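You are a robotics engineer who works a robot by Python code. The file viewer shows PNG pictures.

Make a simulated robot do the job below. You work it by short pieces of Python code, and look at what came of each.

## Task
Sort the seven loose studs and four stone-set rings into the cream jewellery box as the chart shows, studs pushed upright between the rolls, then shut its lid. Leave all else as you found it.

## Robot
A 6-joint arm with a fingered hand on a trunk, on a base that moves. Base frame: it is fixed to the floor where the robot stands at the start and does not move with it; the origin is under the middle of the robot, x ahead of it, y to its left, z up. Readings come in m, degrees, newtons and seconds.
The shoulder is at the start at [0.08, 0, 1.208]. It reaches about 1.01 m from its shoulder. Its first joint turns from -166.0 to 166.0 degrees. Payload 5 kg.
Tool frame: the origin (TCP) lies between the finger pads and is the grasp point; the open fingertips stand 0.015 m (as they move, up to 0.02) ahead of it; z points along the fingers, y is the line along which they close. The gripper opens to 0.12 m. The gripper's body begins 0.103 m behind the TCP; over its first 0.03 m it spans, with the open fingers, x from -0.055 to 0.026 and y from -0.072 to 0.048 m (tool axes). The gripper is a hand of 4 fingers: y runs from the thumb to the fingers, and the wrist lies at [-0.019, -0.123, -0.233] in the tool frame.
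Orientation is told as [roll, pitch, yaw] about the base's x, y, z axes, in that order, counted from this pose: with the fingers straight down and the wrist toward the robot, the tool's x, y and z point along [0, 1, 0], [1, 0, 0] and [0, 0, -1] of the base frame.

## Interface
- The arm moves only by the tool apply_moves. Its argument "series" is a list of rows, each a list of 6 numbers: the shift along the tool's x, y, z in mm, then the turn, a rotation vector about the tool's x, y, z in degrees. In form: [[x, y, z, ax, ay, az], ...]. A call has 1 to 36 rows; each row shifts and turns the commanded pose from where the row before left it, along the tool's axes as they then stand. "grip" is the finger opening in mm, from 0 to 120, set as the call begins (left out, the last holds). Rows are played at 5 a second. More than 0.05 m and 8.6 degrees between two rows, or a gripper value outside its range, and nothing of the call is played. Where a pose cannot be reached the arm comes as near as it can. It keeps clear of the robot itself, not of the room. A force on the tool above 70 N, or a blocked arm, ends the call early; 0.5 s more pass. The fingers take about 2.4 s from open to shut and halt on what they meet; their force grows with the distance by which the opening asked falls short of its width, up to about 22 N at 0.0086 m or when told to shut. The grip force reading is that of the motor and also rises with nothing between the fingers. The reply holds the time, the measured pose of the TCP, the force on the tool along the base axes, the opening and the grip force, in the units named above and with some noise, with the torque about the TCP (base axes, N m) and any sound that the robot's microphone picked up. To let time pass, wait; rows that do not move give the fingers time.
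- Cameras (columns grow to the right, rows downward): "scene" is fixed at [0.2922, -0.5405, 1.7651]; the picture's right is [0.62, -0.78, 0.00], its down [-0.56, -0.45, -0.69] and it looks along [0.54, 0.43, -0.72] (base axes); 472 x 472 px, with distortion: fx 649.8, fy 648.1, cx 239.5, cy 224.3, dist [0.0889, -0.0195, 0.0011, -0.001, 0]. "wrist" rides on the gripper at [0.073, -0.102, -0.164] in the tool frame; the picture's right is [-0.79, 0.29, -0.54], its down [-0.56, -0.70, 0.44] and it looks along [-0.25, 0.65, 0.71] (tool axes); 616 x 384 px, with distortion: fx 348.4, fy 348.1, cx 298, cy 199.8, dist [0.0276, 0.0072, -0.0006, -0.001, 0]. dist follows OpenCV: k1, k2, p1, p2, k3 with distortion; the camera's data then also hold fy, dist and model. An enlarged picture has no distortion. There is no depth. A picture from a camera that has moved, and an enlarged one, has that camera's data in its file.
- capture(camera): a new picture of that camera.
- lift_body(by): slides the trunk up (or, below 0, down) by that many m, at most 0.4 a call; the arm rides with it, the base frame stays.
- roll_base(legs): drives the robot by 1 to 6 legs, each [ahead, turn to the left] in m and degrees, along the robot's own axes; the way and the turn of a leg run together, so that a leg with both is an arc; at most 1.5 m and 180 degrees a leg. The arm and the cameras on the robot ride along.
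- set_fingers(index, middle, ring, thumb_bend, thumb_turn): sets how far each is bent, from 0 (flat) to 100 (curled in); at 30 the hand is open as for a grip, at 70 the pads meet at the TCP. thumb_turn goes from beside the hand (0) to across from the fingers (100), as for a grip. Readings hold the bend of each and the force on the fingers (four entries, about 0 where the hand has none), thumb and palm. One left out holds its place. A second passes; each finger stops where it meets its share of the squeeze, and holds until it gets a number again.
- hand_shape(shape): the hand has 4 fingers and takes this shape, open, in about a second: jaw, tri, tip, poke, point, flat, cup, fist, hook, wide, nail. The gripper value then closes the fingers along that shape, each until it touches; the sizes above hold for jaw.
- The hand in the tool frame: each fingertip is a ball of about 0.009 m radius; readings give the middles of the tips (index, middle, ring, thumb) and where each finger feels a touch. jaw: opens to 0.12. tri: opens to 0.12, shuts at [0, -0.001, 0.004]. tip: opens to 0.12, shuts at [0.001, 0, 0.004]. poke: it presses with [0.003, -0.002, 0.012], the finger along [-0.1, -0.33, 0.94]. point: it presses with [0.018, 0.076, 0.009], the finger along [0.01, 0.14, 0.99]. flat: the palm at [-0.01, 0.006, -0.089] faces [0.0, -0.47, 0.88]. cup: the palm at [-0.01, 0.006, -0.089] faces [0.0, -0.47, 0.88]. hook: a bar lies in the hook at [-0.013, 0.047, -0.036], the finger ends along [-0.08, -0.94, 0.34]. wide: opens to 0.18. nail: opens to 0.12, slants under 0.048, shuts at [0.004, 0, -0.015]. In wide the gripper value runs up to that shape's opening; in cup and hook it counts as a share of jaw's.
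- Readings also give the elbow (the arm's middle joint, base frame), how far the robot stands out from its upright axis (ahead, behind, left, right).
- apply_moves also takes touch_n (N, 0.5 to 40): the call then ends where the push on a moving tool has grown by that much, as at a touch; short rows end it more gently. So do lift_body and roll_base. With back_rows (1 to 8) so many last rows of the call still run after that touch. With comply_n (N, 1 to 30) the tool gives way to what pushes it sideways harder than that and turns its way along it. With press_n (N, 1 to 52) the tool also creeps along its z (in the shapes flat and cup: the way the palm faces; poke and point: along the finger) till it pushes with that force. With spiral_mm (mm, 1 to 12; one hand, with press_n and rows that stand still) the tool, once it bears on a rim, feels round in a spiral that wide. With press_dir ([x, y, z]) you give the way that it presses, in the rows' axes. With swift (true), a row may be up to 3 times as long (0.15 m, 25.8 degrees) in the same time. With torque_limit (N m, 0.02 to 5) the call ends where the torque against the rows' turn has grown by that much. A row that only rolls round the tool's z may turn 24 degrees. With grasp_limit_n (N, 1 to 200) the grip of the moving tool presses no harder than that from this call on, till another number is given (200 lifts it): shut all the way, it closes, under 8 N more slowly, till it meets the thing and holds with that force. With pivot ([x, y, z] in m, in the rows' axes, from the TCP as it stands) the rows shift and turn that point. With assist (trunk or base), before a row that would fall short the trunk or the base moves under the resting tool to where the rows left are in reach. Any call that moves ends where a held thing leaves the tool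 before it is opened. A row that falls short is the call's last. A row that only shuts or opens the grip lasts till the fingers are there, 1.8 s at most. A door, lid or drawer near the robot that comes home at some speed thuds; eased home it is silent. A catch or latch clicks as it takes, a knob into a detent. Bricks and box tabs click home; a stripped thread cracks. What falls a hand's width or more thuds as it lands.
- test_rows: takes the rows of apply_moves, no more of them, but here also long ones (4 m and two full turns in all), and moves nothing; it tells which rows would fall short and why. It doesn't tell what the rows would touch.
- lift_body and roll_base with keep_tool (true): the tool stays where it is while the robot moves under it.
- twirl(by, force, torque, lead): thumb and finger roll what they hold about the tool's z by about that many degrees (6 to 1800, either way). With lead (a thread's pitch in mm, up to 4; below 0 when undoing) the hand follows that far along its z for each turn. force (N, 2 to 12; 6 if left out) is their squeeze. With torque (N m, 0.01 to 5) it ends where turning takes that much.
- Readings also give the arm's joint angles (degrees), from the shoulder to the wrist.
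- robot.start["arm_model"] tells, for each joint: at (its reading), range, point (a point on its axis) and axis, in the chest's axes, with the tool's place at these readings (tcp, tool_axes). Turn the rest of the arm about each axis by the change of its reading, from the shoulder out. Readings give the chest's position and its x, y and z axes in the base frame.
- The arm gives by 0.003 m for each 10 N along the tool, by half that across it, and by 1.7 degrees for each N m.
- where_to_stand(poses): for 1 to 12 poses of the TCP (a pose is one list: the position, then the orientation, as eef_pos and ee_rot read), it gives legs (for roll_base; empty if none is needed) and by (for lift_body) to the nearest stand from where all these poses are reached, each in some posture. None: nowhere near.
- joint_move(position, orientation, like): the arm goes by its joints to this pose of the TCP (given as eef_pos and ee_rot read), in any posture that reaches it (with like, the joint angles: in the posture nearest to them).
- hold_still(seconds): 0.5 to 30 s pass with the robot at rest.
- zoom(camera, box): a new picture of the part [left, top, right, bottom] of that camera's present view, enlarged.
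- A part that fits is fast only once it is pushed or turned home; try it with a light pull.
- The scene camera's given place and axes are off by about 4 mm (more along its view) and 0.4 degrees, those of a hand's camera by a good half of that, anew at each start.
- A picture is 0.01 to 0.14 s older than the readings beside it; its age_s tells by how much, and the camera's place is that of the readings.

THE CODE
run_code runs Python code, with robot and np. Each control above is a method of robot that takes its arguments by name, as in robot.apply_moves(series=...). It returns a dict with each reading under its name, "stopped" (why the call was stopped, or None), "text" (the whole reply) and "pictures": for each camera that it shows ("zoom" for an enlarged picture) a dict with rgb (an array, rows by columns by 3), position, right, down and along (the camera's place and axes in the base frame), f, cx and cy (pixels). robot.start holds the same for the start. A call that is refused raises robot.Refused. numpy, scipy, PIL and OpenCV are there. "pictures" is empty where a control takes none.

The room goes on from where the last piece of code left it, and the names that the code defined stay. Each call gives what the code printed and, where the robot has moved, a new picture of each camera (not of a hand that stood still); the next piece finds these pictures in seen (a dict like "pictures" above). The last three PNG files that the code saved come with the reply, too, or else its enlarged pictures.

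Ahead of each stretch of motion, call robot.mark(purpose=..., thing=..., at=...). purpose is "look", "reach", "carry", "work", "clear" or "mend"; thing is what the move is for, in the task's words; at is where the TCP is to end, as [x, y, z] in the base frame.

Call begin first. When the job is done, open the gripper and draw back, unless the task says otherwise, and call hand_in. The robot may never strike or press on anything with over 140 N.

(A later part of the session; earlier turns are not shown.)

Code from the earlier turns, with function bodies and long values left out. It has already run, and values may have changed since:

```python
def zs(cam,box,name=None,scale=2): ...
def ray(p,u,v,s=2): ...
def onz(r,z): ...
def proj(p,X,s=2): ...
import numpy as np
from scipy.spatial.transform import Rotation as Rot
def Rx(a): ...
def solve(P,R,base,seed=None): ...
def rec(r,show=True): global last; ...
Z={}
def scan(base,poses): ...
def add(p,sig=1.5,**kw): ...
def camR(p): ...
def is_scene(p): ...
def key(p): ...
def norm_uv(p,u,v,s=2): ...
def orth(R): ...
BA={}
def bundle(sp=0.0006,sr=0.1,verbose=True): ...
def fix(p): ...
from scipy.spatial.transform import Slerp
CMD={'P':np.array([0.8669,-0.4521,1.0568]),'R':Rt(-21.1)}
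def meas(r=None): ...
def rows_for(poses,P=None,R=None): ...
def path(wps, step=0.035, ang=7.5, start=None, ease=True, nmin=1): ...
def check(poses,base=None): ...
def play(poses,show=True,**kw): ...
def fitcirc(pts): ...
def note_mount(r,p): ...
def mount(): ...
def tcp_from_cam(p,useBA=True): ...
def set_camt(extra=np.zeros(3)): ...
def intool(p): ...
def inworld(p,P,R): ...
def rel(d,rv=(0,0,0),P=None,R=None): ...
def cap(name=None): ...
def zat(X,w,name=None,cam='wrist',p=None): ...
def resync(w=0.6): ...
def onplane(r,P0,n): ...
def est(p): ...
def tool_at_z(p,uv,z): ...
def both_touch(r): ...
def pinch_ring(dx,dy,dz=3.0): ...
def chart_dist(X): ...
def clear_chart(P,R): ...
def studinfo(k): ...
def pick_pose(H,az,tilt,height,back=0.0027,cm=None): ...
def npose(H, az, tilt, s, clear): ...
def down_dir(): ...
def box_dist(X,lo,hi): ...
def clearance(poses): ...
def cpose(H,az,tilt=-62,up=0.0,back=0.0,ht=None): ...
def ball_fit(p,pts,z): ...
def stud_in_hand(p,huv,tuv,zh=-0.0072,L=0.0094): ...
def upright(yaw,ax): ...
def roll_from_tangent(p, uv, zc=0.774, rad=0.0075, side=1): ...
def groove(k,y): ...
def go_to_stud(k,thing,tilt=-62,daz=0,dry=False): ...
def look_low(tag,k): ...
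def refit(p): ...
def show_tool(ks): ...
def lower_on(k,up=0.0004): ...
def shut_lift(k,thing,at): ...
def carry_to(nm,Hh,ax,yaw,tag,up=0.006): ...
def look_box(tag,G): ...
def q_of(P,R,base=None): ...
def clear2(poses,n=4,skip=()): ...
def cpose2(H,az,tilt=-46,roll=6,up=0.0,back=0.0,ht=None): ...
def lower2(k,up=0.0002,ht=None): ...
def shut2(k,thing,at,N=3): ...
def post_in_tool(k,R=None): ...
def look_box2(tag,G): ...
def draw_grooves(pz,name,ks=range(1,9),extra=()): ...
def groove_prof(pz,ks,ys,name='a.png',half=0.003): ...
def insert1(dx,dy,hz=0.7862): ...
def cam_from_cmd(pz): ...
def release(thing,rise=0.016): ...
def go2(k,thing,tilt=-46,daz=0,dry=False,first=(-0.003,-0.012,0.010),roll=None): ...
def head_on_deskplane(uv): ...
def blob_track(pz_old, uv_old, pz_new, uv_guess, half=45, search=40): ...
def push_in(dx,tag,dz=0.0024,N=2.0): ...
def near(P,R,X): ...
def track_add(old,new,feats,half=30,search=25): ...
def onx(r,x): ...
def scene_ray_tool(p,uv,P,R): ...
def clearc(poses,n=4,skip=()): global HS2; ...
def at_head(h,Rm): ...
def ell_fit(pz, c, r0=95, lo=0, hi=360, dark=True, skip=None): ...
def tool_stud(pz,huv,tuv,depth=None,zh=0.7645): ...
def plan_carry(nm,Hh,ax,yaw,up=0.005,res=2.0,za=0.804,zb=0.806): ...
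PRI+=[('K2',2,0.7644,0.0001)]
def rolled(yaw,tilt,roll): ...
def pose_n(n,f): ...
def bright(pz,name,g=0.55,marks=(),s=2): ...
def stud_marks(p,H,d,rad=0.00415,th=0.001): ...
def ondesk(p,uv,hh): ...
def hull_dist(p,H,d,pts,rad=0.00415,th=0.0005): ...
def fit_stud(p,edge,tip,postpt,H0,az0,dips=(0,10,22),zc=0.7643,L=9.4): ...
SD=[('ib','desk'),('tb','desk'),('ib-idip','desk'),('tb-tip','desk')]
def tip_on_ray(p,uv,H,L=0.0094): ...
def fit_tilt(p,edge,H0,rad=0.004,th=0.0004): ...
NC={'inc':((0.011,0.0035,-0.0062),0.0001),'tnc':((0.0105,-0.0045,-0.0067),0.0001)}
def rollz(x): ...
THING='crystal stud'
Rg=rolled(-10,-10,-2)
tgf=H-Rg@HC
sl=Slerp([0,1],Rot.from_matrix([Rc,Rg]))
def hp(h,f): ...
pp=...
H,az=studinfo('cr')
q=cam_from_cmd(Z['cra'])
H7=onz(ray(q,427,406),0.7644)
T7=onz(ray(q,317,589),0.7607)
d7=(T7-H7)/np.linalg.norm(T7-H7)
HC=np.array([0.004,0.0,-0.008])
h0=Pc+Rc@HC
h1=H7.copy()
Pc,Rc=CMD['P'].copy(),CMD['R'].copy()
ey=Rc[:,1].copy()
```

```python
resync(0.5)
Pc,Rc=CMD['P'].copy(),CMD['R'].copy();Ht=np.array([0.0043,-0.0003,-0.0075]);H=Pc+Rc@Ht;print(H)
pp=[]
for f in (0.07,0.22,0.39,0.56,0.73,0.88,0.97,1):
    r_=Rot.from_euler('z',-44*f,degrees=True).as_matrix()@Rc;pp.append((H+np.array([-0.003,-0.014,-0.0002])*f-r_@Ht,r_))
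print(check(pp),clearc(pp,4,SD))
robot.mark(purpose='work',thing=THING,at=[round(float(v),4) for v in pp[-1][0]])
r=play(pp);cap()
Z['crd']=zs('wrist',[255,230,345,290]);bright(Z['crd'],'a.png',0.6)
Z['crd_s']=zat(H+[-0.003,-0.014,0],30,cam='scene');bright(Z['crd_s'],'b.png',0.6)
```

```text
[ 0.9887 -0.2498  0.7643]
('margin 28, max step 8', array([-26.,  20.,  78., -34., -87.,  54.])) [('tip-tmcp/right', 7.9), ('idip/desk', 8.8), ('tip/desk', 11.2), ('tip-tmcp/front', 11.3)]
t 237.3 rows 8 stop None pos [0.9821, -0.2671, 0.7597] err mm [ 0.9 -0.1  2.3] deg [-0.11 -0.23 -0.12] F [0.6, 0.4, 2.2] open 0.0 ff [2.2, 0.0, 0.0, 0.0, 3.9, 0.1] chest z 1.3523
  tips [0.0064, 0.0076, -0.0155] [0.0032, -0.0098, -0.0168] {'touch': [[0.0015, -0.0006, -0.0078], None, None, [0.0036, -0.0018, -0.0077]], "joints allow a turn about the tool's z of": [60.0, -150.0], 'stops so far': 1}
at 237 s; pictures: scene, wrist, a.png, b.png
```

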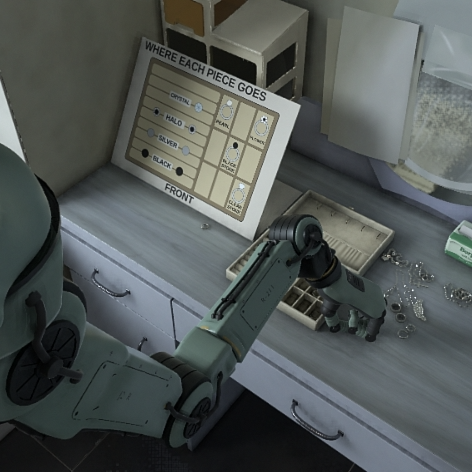

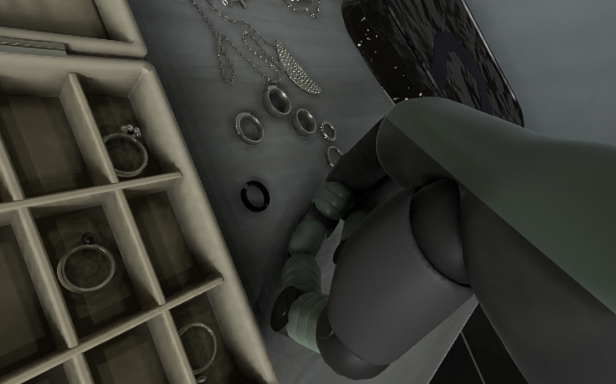

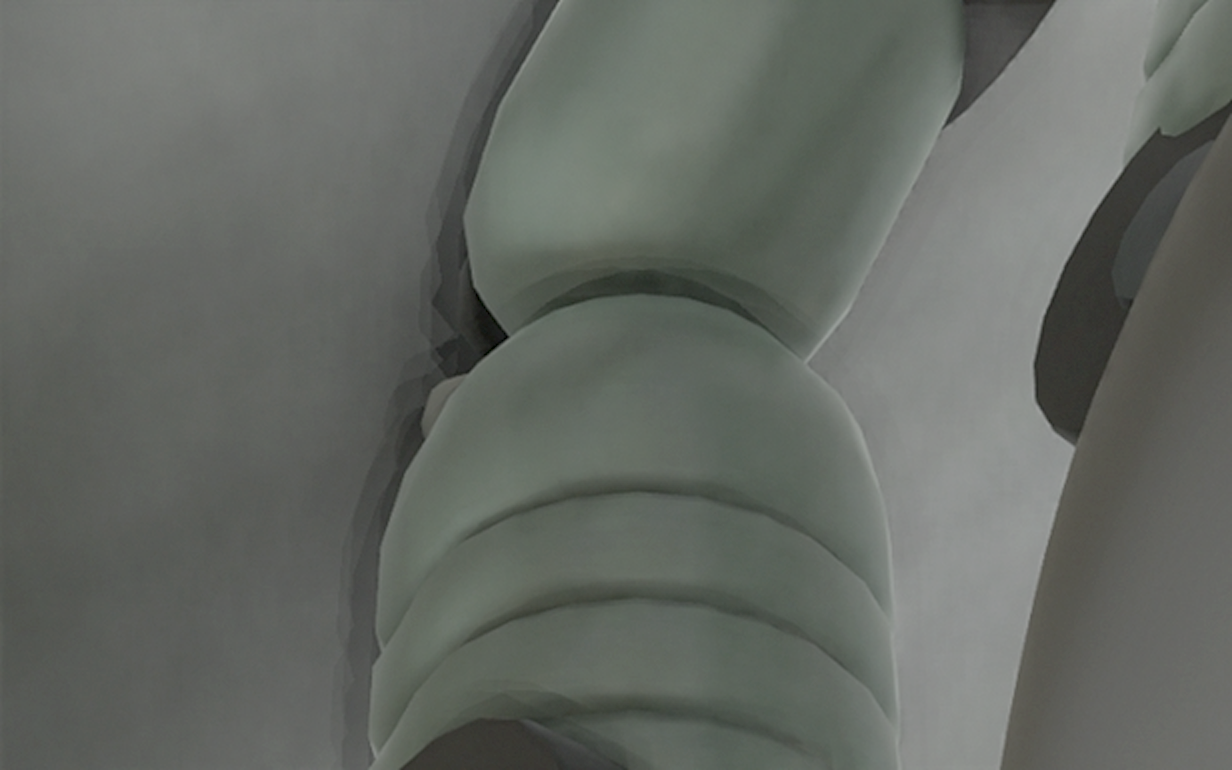

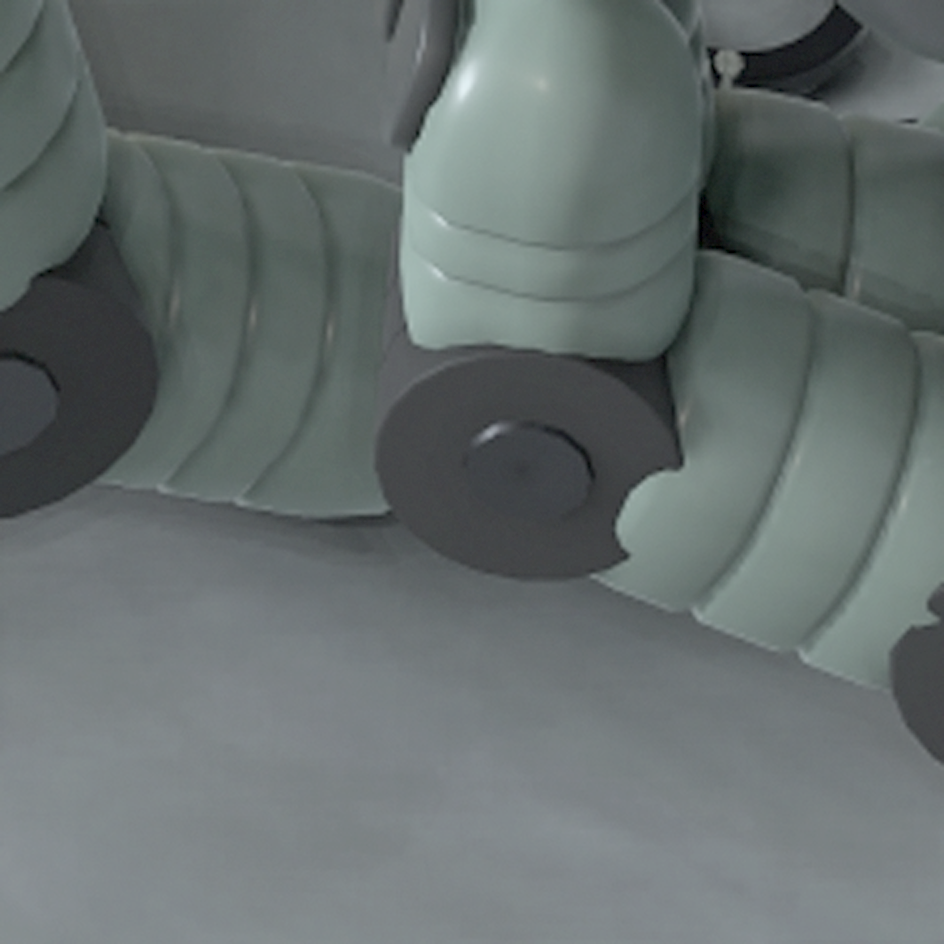

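```python
resync(0.4)
Pc,Rc=CMD['P'].copy(),CMD['R'].copy();print(Pc,Pc+Rc@np.array([0.005,-0.0012,-0.007]))
dv=np.array([0.003,-0.008,-0.0004])
robot.mark(purpose='work',thing=THING,at=[round(float(v),4) for v in Pc+dv])
r=play([(Pc+dv*f,Rc) for f in (0.3,0.7,1)]);cap()
Z['cre']=zs('wrist',[255,230,345,290]);bright(Z['cre'],'a.png',0.6)
Z['cre_l']=zs('wrist',[130,110,440,384],'b.png')
p=fix(Z['cre_l']);print({f:tuple(int(v) for v in np.round(proj(p,BA['X'][f]))) for f in ('hoop','x22','x12','thin','plate','tstone')})
```

```text
[ 0.9813 -0.2666  0.7581] [ 0.9857 -0.2623  0.7642]
t 238.3 rows 3 stop None pos [0.9846, -0.2763, 0.7593] err mm [ 0.3 -1.7  1.6] deg [ 0.07 -0.16 -0.09] F [-0.2, 1.2, 3.3] open 0.0 ff [2.1, 0.1, 0.0, 0.0, 5.6, 0.0] chest z 1.3523
  tips [0.0064, 0.0076, -0.0155] [0.0032, -0.0098, -0.0168] {'touch': [[0.0025, 0.0001, -0.0081], None, None, [0.0041, -0.0029, -0.0088]], "joints allow a turn about the tool's z of": [60.0, -140.0], 'stops so far': 1}
{'hoop': (497, 260), 'x22': (211, 596), 'x12': (79, 239), 'thin': (408, -6), 'plate': (482, 65), 'tstone': (417, 44)}
at 238 s; pictures: scene, wrist, a.png, b.png
```

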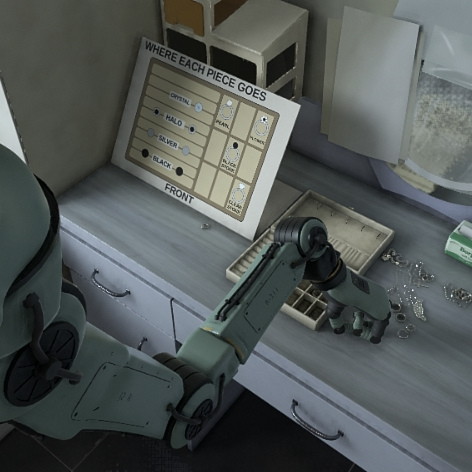

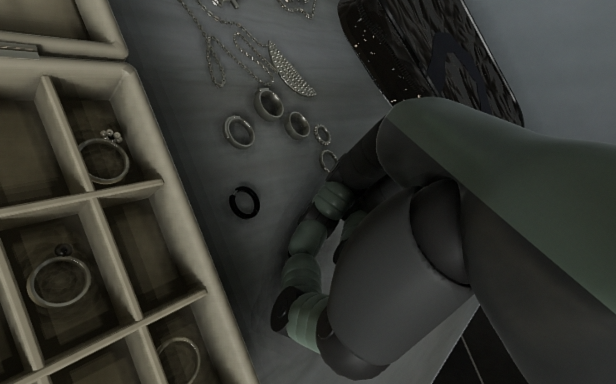

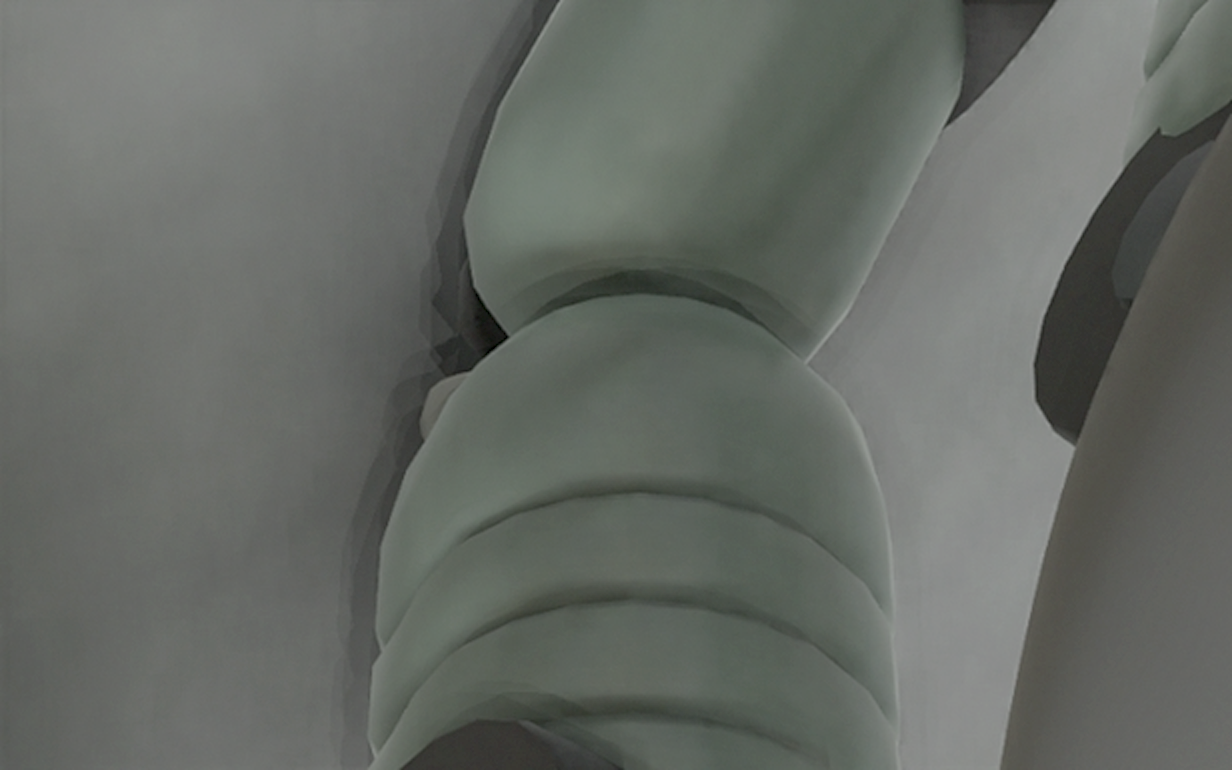

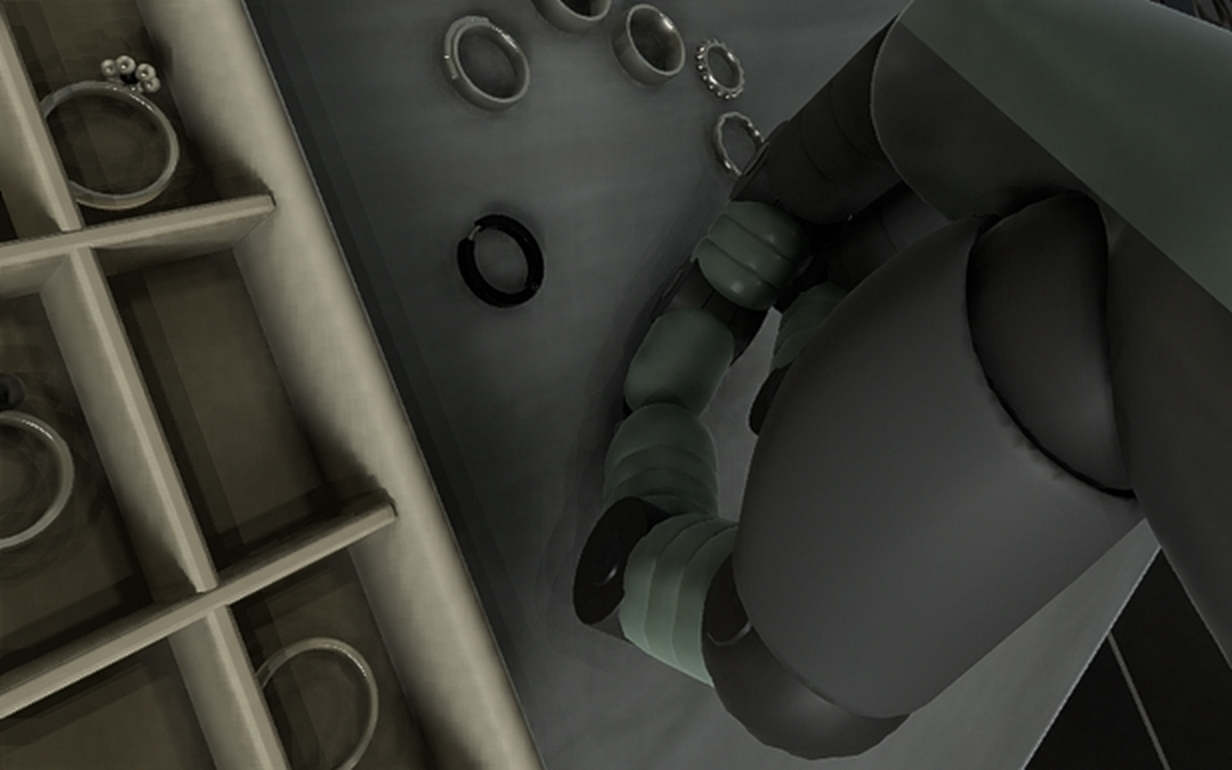

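```python
add(Z['cre_l'],sig=2,x22=(212,600),x12=(80,240),hoop=(501,261));refit(Z['cre'])
Pc,Rc=CMD['P'].copy(),CMD['R'].copy();H=Pc+Rc@np.array([0.005,-0.0012,-0.007]);print(H);H[2]=0.7644
HD=np.array([0.0036,-0.001,-0.0092])
Rg=rolled(48,-13,0);sl=Slerp([0,1],Rot.from_matrix([Rc,Rg]));h0=Pc+Rc@HD
pp=[(Pc+[0,0,0.0006],Rc),(Pc+[0,0,0.001],Rc),(Pc+[0,0,0.003],Rc)]
fs=np.cumsum([0.45]+[1]*11+[0.8,0.4]);fs/=fs[-1]
for i,f in enumerate(fs):
    z=[0.0065,0.009][i] if i<2 else (0.010 if i<len(fs)-2 else [0.009,0.008][i-len(fs)+2])
    r_=sl(f).as_matrix();hh=h0+(H-h0)*f;hh[2]=H[2]+z;pp.append((hh-r_@HD,r_))
print(check(pp),clear2(pp,4,SD),clear2([(H-Rg@HD,Rg)],3,SD),np.round(np.linalg.norm(np.array(rows_for(pp))[:,3:],axis=1),1))
robot.mark(purpose='reach',thing=THING,at=[round(float(v),4) for v in H-Rg@HD])
r=play(pp,grip=12);cap()
Z['crf']=zs('wrist',[255,230,345,290]);bright(Z['crf'],'a.png',0.6)
Z['crf_l']=zs('wrist',[130,110,440,384],'b.png')
Z['crf_s']=zat(H,30,cam='scene');bright(Z['crf_s'],'c.png',0.6)
```

```text
['rms 0.5091123652373414']
pose [ 0.9839 -0.2733  0.7596] [ -9.7   1.9 -54.2] noise [-0.29 -0.19  0.3   0.01 -0.03 -0.  ]
[ 0.9883 -0.2689  0.7657]
('margin 28, max step 11', array([ -5.,  16.,  85.,  29., -74., -70.])) [('ipip/right', 9.1), ('idip-ipip/right', 9.4), ('idip/desk', 11.4), ('tip-tmcp/right', 12.8)] [('ipip/right', 2.8), ('idip-ipip/right', 6.4), ('idip/desk', 7.9)] [0.  0.  0.  3.6 8.1 8.1 8.1 8.1 8.1 8.1 8.1 8.1 8.1 8.1 8.1 6.5 3.2]
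t 242.9 rows 17 stop None pos [0.9936, -0.2747, 0.7626] err mm [ 0.5 -2.8 -1.6] deg [ 0.22 -0.06 -0.1 ] F [0.2, -0.1, 0.0] open 0.0126 ff [0.1, 0.0, 0.0, 0.1, 0.0, 0.0] chest z 1.3523
  tips [0.005, 0.0159, -0.0147] [0.0032, -0.0155, -0.0161] {"joints allow a turn about the tool's z of": [210.0, -120.0], 'stops so far': 1}
at 243 s; pictures: scene, wrist, a.png, b.png, c.png
```

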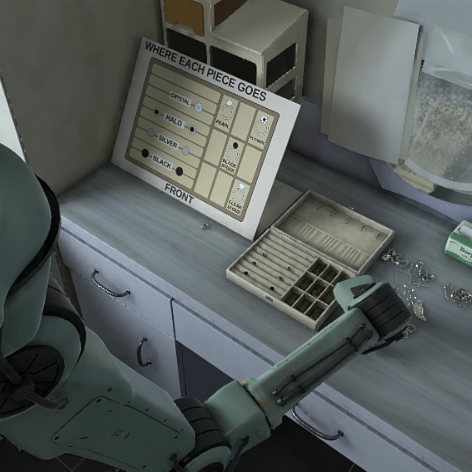

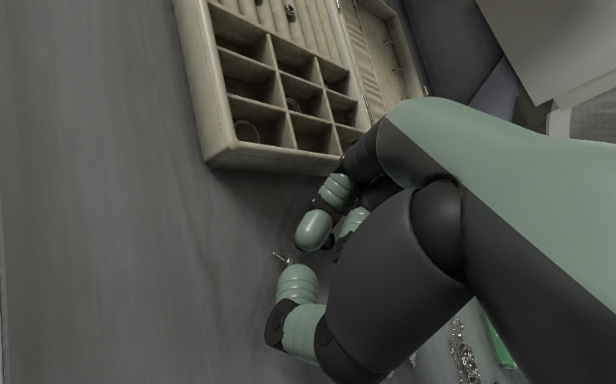

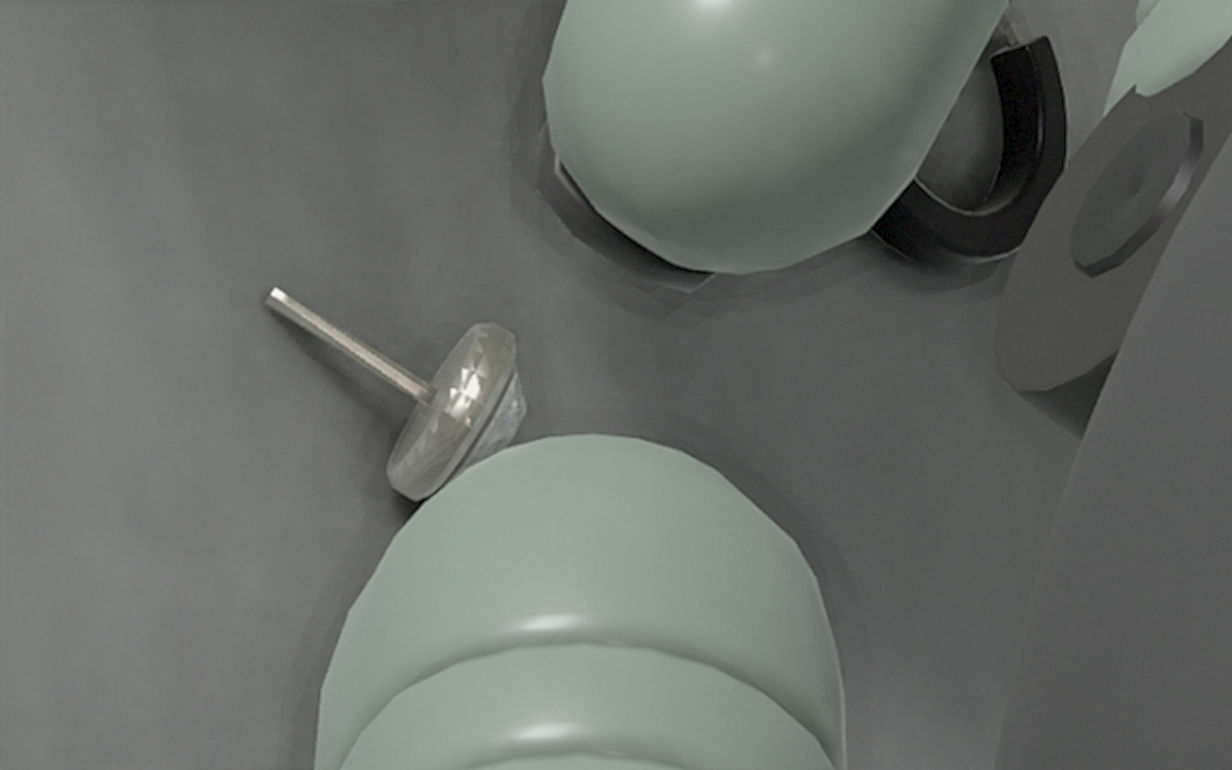

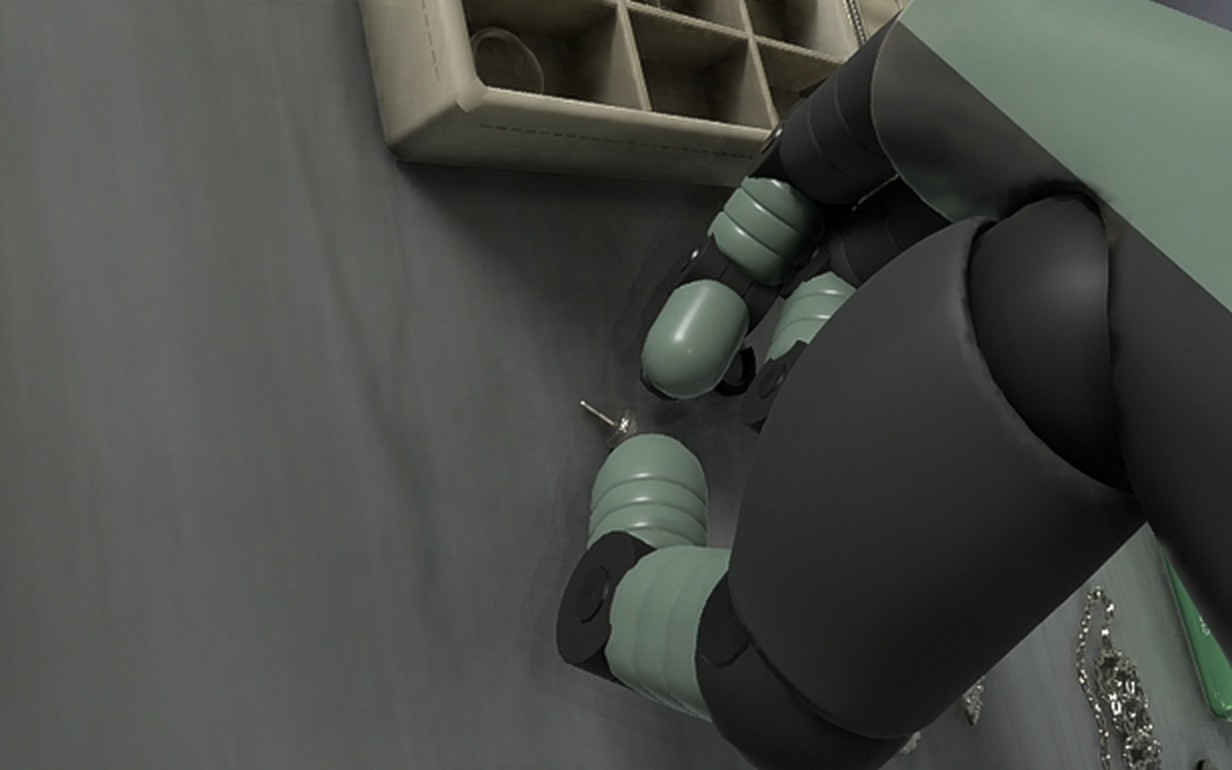

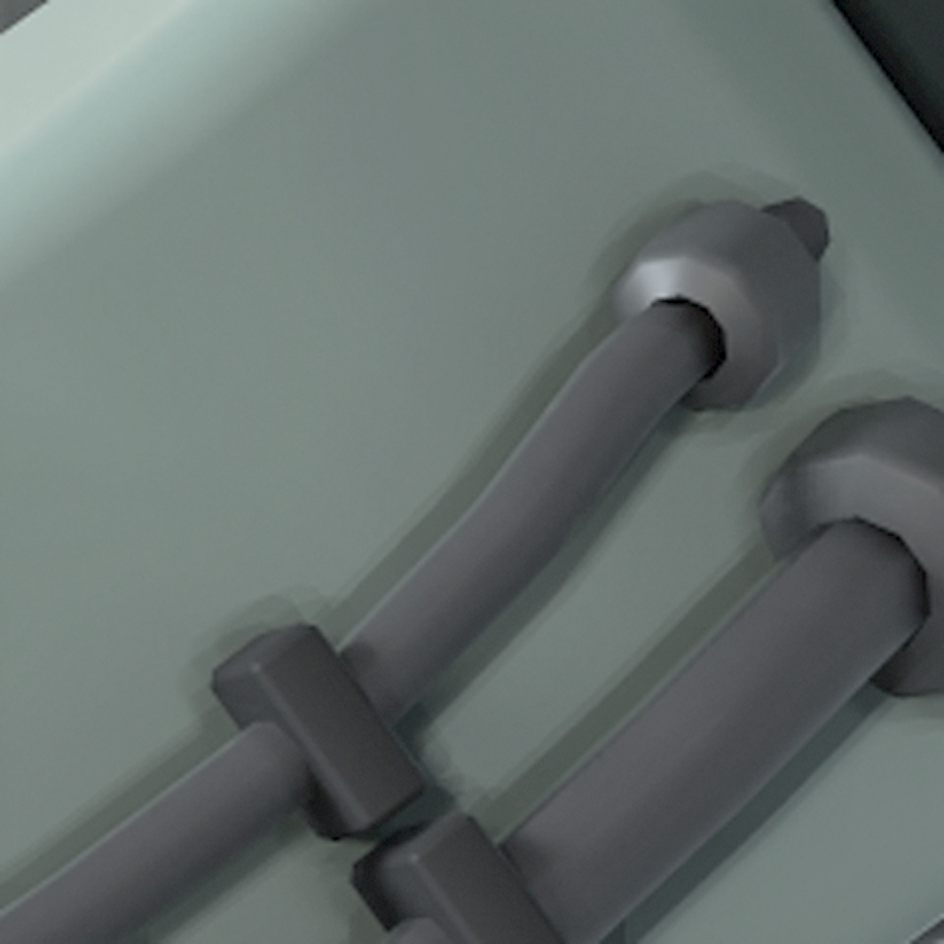

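```python
p=fix(Z['crf_l']);print({f:tuple(int(v) for v in np.round(proj(p,BA['X'][f]))) for f in ('hoop','x22','x12')})
add(Z['crf_l'],sig=2,x22=(620,1),x12=(750,38))
add(Z['crf'],sig=3,C2=(452,411),C2t=(275,298));BA['X']['C2']=H.copy();BA['X']['C2t']=H+[-0.006,0.006,-0.0037];PRI+= [('C2',2,0.7644,0.0002),('C2t',2,0.7608,0.0002)]
refit(Z['crf']);print(meas()[0]);print(studinfo('C2'))
q=cam_from_cmd(Z['crf']);H7=onz(ray(q,452,411),0.7644);T7=onz(ray(q,275,298),0.7607);d7=(T7-H7)/np.linalg.norm(T7-H7);print(H7,T7,np.linalg.norm(T7-H7),CMD['R'].T@d7,CMD['R'].T@(H7-CMD['P']))
for yaw in (36,40,44):
    R2=rolled(yaw,-12,0);print(yaw,R2.T@d7,clear2([(H7-R2@HD,R2)],3,SD),near(H7-R2@HD,R2,BA['X']['hoop']))
```

```text
{'hoop': (731, 358), 'x22': (625, 2), 'x12': (755, 38)}
['rms 0.5072459624058767']
pose [ 0.9928 -0.2741  0.7626] [-13.1  -0.2  47.7] noise [ 0.65  0.09  0.   -0.01  0.07  0.01]
[ 0.9936 -0.2747  0.7626]
(array([ 0.9876, -0.2684,  0.7644]), np.float64(131.27637914052))
[ 0.9876 -0.2684  0.7644] [ 0.982  -0.262   0.7607] 0.009283514647121977 [0.977  0.11   0.1828] [ 0.0071  0.0007 -0.0035]
36 [ 0.9769 -0.0759  0.1998] [('idip/desk', 8.0), ('tip/desk', 8.5), ('ipip/right', 8.8)] [(16.3, 'idip'), (21.7, 'ib'), (22.2, 'mpip')]
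40 [ 0.9799 -0.012   0.1992] [('ipip/right', 6.5), ('idip/desk', 8.0), ('tip/desk', 8.5)] [(18.2, 'idip'), (22.5, 'mpip'), (22.6, 'ib')]
44 [0.9785 0.052  0.1995] [('ipip/right', 4.5), ('idip/desk', 8.0), ('idip-ipip/right', 8.1)] [(20.1, 'idip'), (23.1, 'mpip'), (23.4, 'ib')]
at 243 s; pictures: none, as the robot has not moved
```

```python
HD=np.array([0.004,-0.001,-0.0094])
Pc,Rc=CMD['P'].copy(),CMD['R'].copy();Rg=rolled(39.5,-12,0);sl=Slerp([0,1],Rot.from_matrix([Rc,Rg]))
h0=Pc+Rc@HD;h1=H7+[0,0,0.0006];print(h1-h0)
pp=[(h0+(h1-h0)*[a,a,f]-sl(a).as_matrix()@HD,sl(a).as_matrix()) for a,f in ((0.45,0.15),(0.9,0.5),(1,0.85),(1,1))]
robot.mark(purpose='reach',thing=THING,at=[round(float(v),4) for v in pp[-1][0]])
r=play(pp);cap()
Z['crg']=zs('wrist',[255,230,345,290])
bright(Z['crg'],'a.png',0.6,marks=stud_marks(intool(Z['crg']),HD,Rg.T@d7,0.0042,0.0009))
```

```text
[-0.0001  0.0024 -0.0059]
t 243.9 rows 4 stop None pos [0.9918, -0.2708, 0.7555] err mm [-0.3  1.5 -1.1] deg [-0.05  0.22  0.1 ] F [0.6, 0.3, 0.6] open 0.0127 ff [0.4, 0.0, 0.0, 0.1, 0.1, 0.0] chest z 1.3523
  tips [0.005, 0.0159, -0.0147] [0.0032, -0.0155, -0.0161] {'touch': [[0.01, 0.0102, -0.0045], None, None, None], "joints allow a turn about the tool's z of": [200.0, -110.0], 'stops so far': 1}
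at 244 s; pictures: scene, wrist, a.png
```

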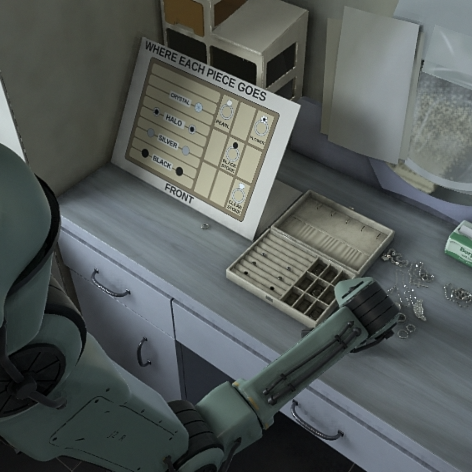

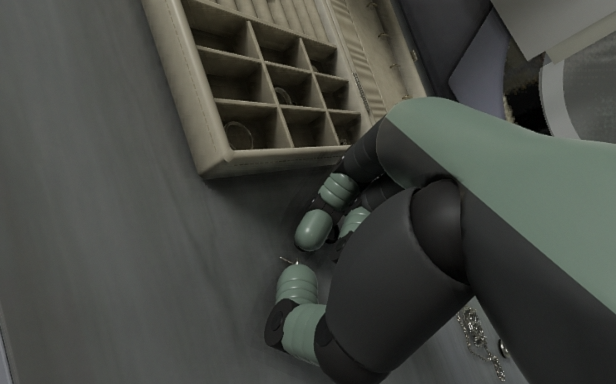

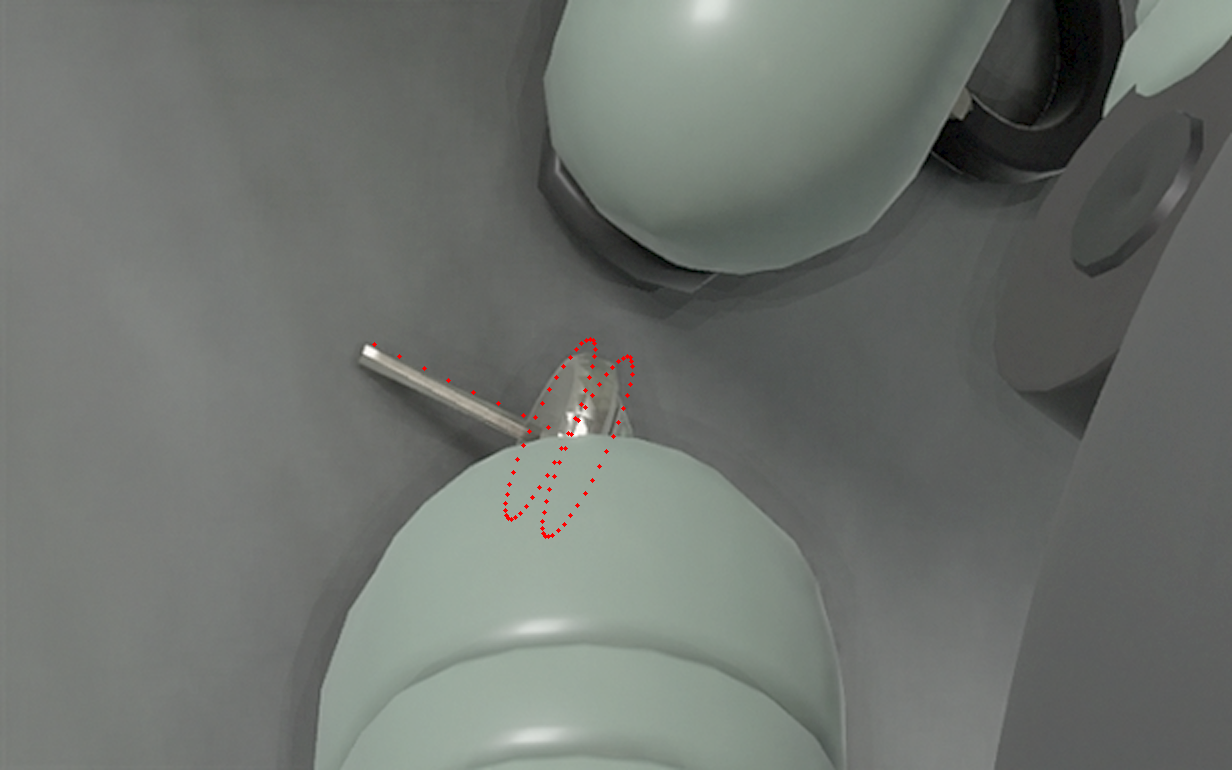

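```python
resync(0.4)
Pc,Rc=CMD['P'].copy(),CMD['R'].copy()
r=play([(Pc+[0,0,0.0001],Rc)]*5,grip=0,grasp_limit_n=3);cap()
Z['crh']=zs('wrist',[255,230,345,290])
bright(Z['crh'],'a.png',0.6,marks=stud_marks(intool(Z['crh']),HD,Rg.T@d7,0.0042,0.0009))
G=np.array([groove(7,-0.094),-0.094,0.7805])
t=r.get('touch')
if r['finger forces'][0]>1.5 and r['finger forces'][4]>1.5 and t[3][0]<0.0065 and t[0][1]-t[3][1]>0.006:
    resync(0.4);robot.mark(purpose='carry',thing=THING,at=[1.059,-0.104,0.783])
    Pc,Rc=CMD['P'].copy(),CMD['R'].copy()
    r=play([(Pc+[0,0,dz],Rc) for dz in (0.0012,0.005,0.011,0.015)]);cap()
    Z['cri']=zs('wrist',[255,230,345,290])
    bright(Z['cri'],'b.png',0.6,marks=stud_marks(intool(Z['cri']),HD,Rg.T@d7,0.0042,0.0009))
```

```text
t 245.7 rows 5 stop None pos [0.9918, -0.2705, 0.7559] err mm [-0.2  1.3 -0.6] deg [-0.04  0.16  0.02] F [1.6, 0.7, 2.3] open 0.0021 ff [3.9, 0.0, 0.1, 0.1, 3.5, 0.1] chest z 1.3523
  tips [0.0039, 0.0096, -0.0154] [0.0033, -0.0109, -0.0163] {'mean force': [0.35, 0.33, 2.31], 'touch': [[0.0038, 0.0025, -0.0083], None, None, [0.0018, -0.0037, -0.0091]], "joints allow a turn about the tool's z of": [200.0, -110.0], 'stops so far': 1}
t 246.8 rows 4 stop None pos [0.9938, -0.2715, 0.7695] err mm [ 1.9 -0.1 -2. ] deg [-0.1   0.06 -0.03] F [0.5, -0.2, 0.2] open 0.0016 ff [3.2, 0.0, 0.0, 0.0, 3.2, 0.1] chest z 1.3523
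  tips [0.0039, 0.0096, -0.0154] [0.0027, -0.012, -0.0158] {'touch': [[0.0038, 0.0034, -0.0078], None, None, [0.0032, -0.0045, -0.0071]], "joints allow a turn about the tool's z of": [200.0, -120.0], 'stops so far': 1}
at 247 s; pictures: scene, wrist, a.png, b.png
```

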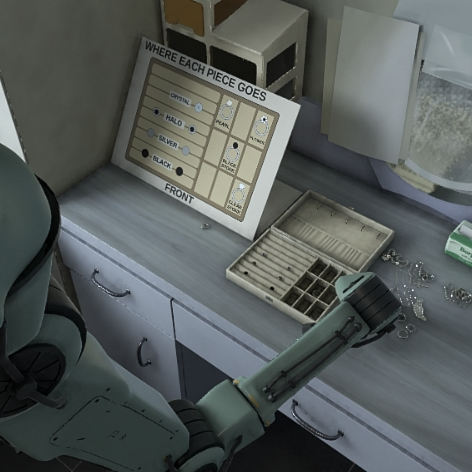

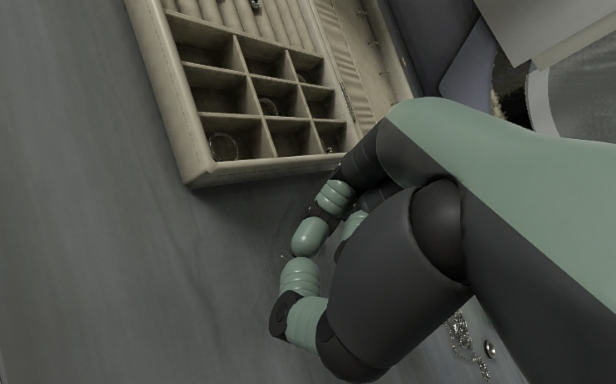

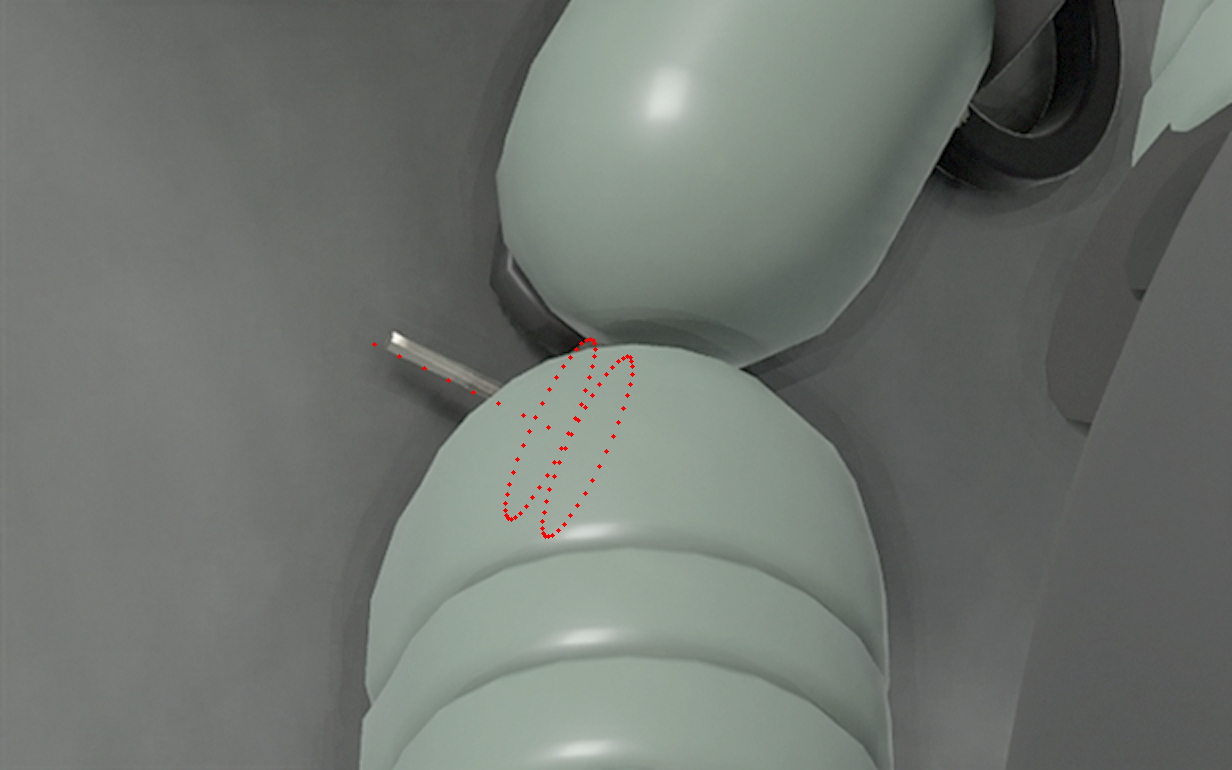

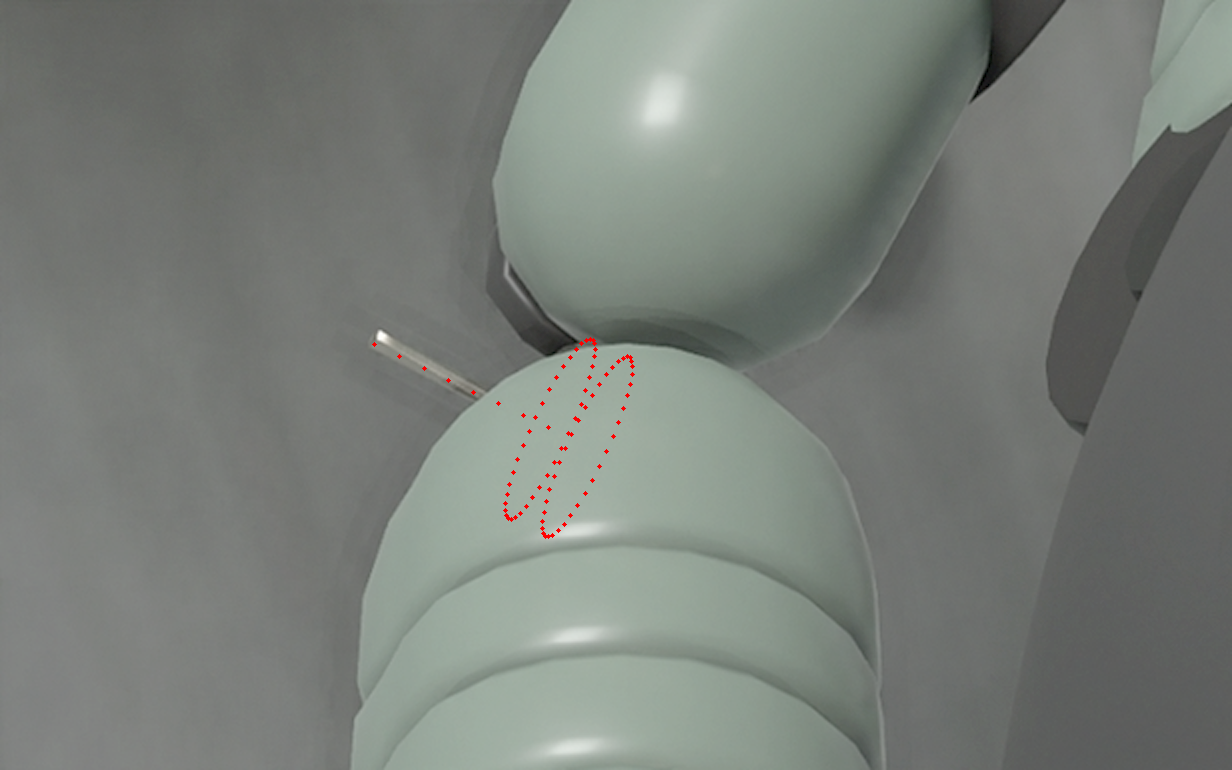

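```python
pt=intool(Z['cri']);ax=np.array([0.98,0.04,0.19]);ax/=np.linalg.norm(ax)
o_,d_=ray(pt,379,340);Hh=o_+d_*(-0.008+0.0094*ax[2]-o_[2])/d_[2]-0.0094*ax;print(Hh)
resync(0.6)
Pc,Rc=CMD['P'].copy(),CMD['R'].copy();h0=Pc+Rc@Hh
Rg=rolled(5,-38,3);v=Rg@ax;Hw=np.array([G[0],-0.0955,0.787]);P=Hw-Rg@Hh
print('az %.0f dip %.0f'%(np.degrees(np.arctan2(v[1],v[0])),np.degrees(np.arcsin(-v[2]))),q_of(P,Rg),clearc([(P,Rg)],4),near(P,Rg,BA['X']['H5R']),[round(((P+Rg@np.array(c[0]))[2]-rollz((P+Rg@np.array(c[0]))[0]))*1e3,1) for c in NC.values()])
h1=Hw+[0,0,0.007];sl=Slerp([0,1],Rot.from_matrix([Rc,Rg]))
def hp(h,f): r_=sl(f).as_matrix();return (np.array(h)-r_@Hh,r_)
pp=path([hp(h0+[0.001,0.003,0.019],0.08),hp([1.01,-0.21,0.808],0.35),hp([1.052,-0.112,0.805],0.85),hp(h1,1)],step=0.03,ang=7.0)
print(len(pp),check(pp),clearc(pp,5))
r=play(pp);cap()
Z['crj']=zs('wrist',[255,230,345,290]);bright(Z['crj'],'a.png',0.7,marks=stud_marks(intool(Z['crj']),Hh,ax,0.0042,0.0009))
Z['crj_l']=zs('wrist',[40,110,440,384],'b.png')
Z['crj_s']=zat(G+[0,0,0.006],40,'c.png',cam='scene')
for nm in ('crj','crj_l'):
    p=fix(Z[nm]);print(nm,{f:tuple(int(v) for v in np.round(proj(p,BA['X'][f]))) for f in ('K1L','K1R','S3L','H5L','S3R','H5R','BLtop_in','hingeL')})
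```

```text
[ 0.0033 -0.0004 -0.008 ]
az 88 dip 49 ([-45.0, 25.0, 67.0, -48.0, -65.0, 17.0], 50) [('ib/rolls', 1.6), ('idip/back', 2.5), ('ib-idip/back', 3.3), ('ib-idip/rolls', 4.3)] [(8.7, 'tip'), (8.8, 'tb'), (39.2, 'ib')] [np.float64(1.4), np.float64(1.5)]
9 ('margin 42, max step 11', array([-45.,  25.,  69., -47., -66.,  16.])) [('ib/rolls', 8.6), ('ib-idip/back', 8.9), ('idip/back', 9.3), ('ib-idip/rolls', 11.3), ('tb/rolls', 11.3)]
t 249.0 rows 9 stop None pos [1.0593, -0.1042, 0.792] err mm [-0.4 -1.2  2.2] deg [0.1  0.01 0.01] F [0.2, 0.6, 0.2] open 0.0016 ff [3.1, 0.0, 0.1, 0.0, 3.0, 0.0] chest z 1.3523
  tips [0.0039, 0.0096, -0.0154] [0.0027, -0.0104, -0.0168] {'touch': [[0.0036, 0.0026, -0.0068], None, None, [0.0031, -0.0053, -0.0072]], "joints allow a turn about the tool's z of": [50.0, -100.0], 'stops so far': 1}
crj {'K1L': (-1965, 1831), 'K1R': (-685, 2837), 'S3L': (-1237, 613), 'H5L': (-669, -146), 'S3R': (-309, 1774), 'H5R': (12, 1002), 'BLtop_in': (-127, -1842), 'hingeL': (180, -1233)}
crj_l {'K1L': (212, 742), 'K1R': (493, 963), 'S3L': (372, 474), 'H5L': (497, 307), 'S3R': (576, 729), 'H5R': (647, 559), 'BLtop_in': (616, -66), 'hingeL': (684, 68)}
at 249 s; pictures: scene, wrist, a.png, b.png, c.png
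```

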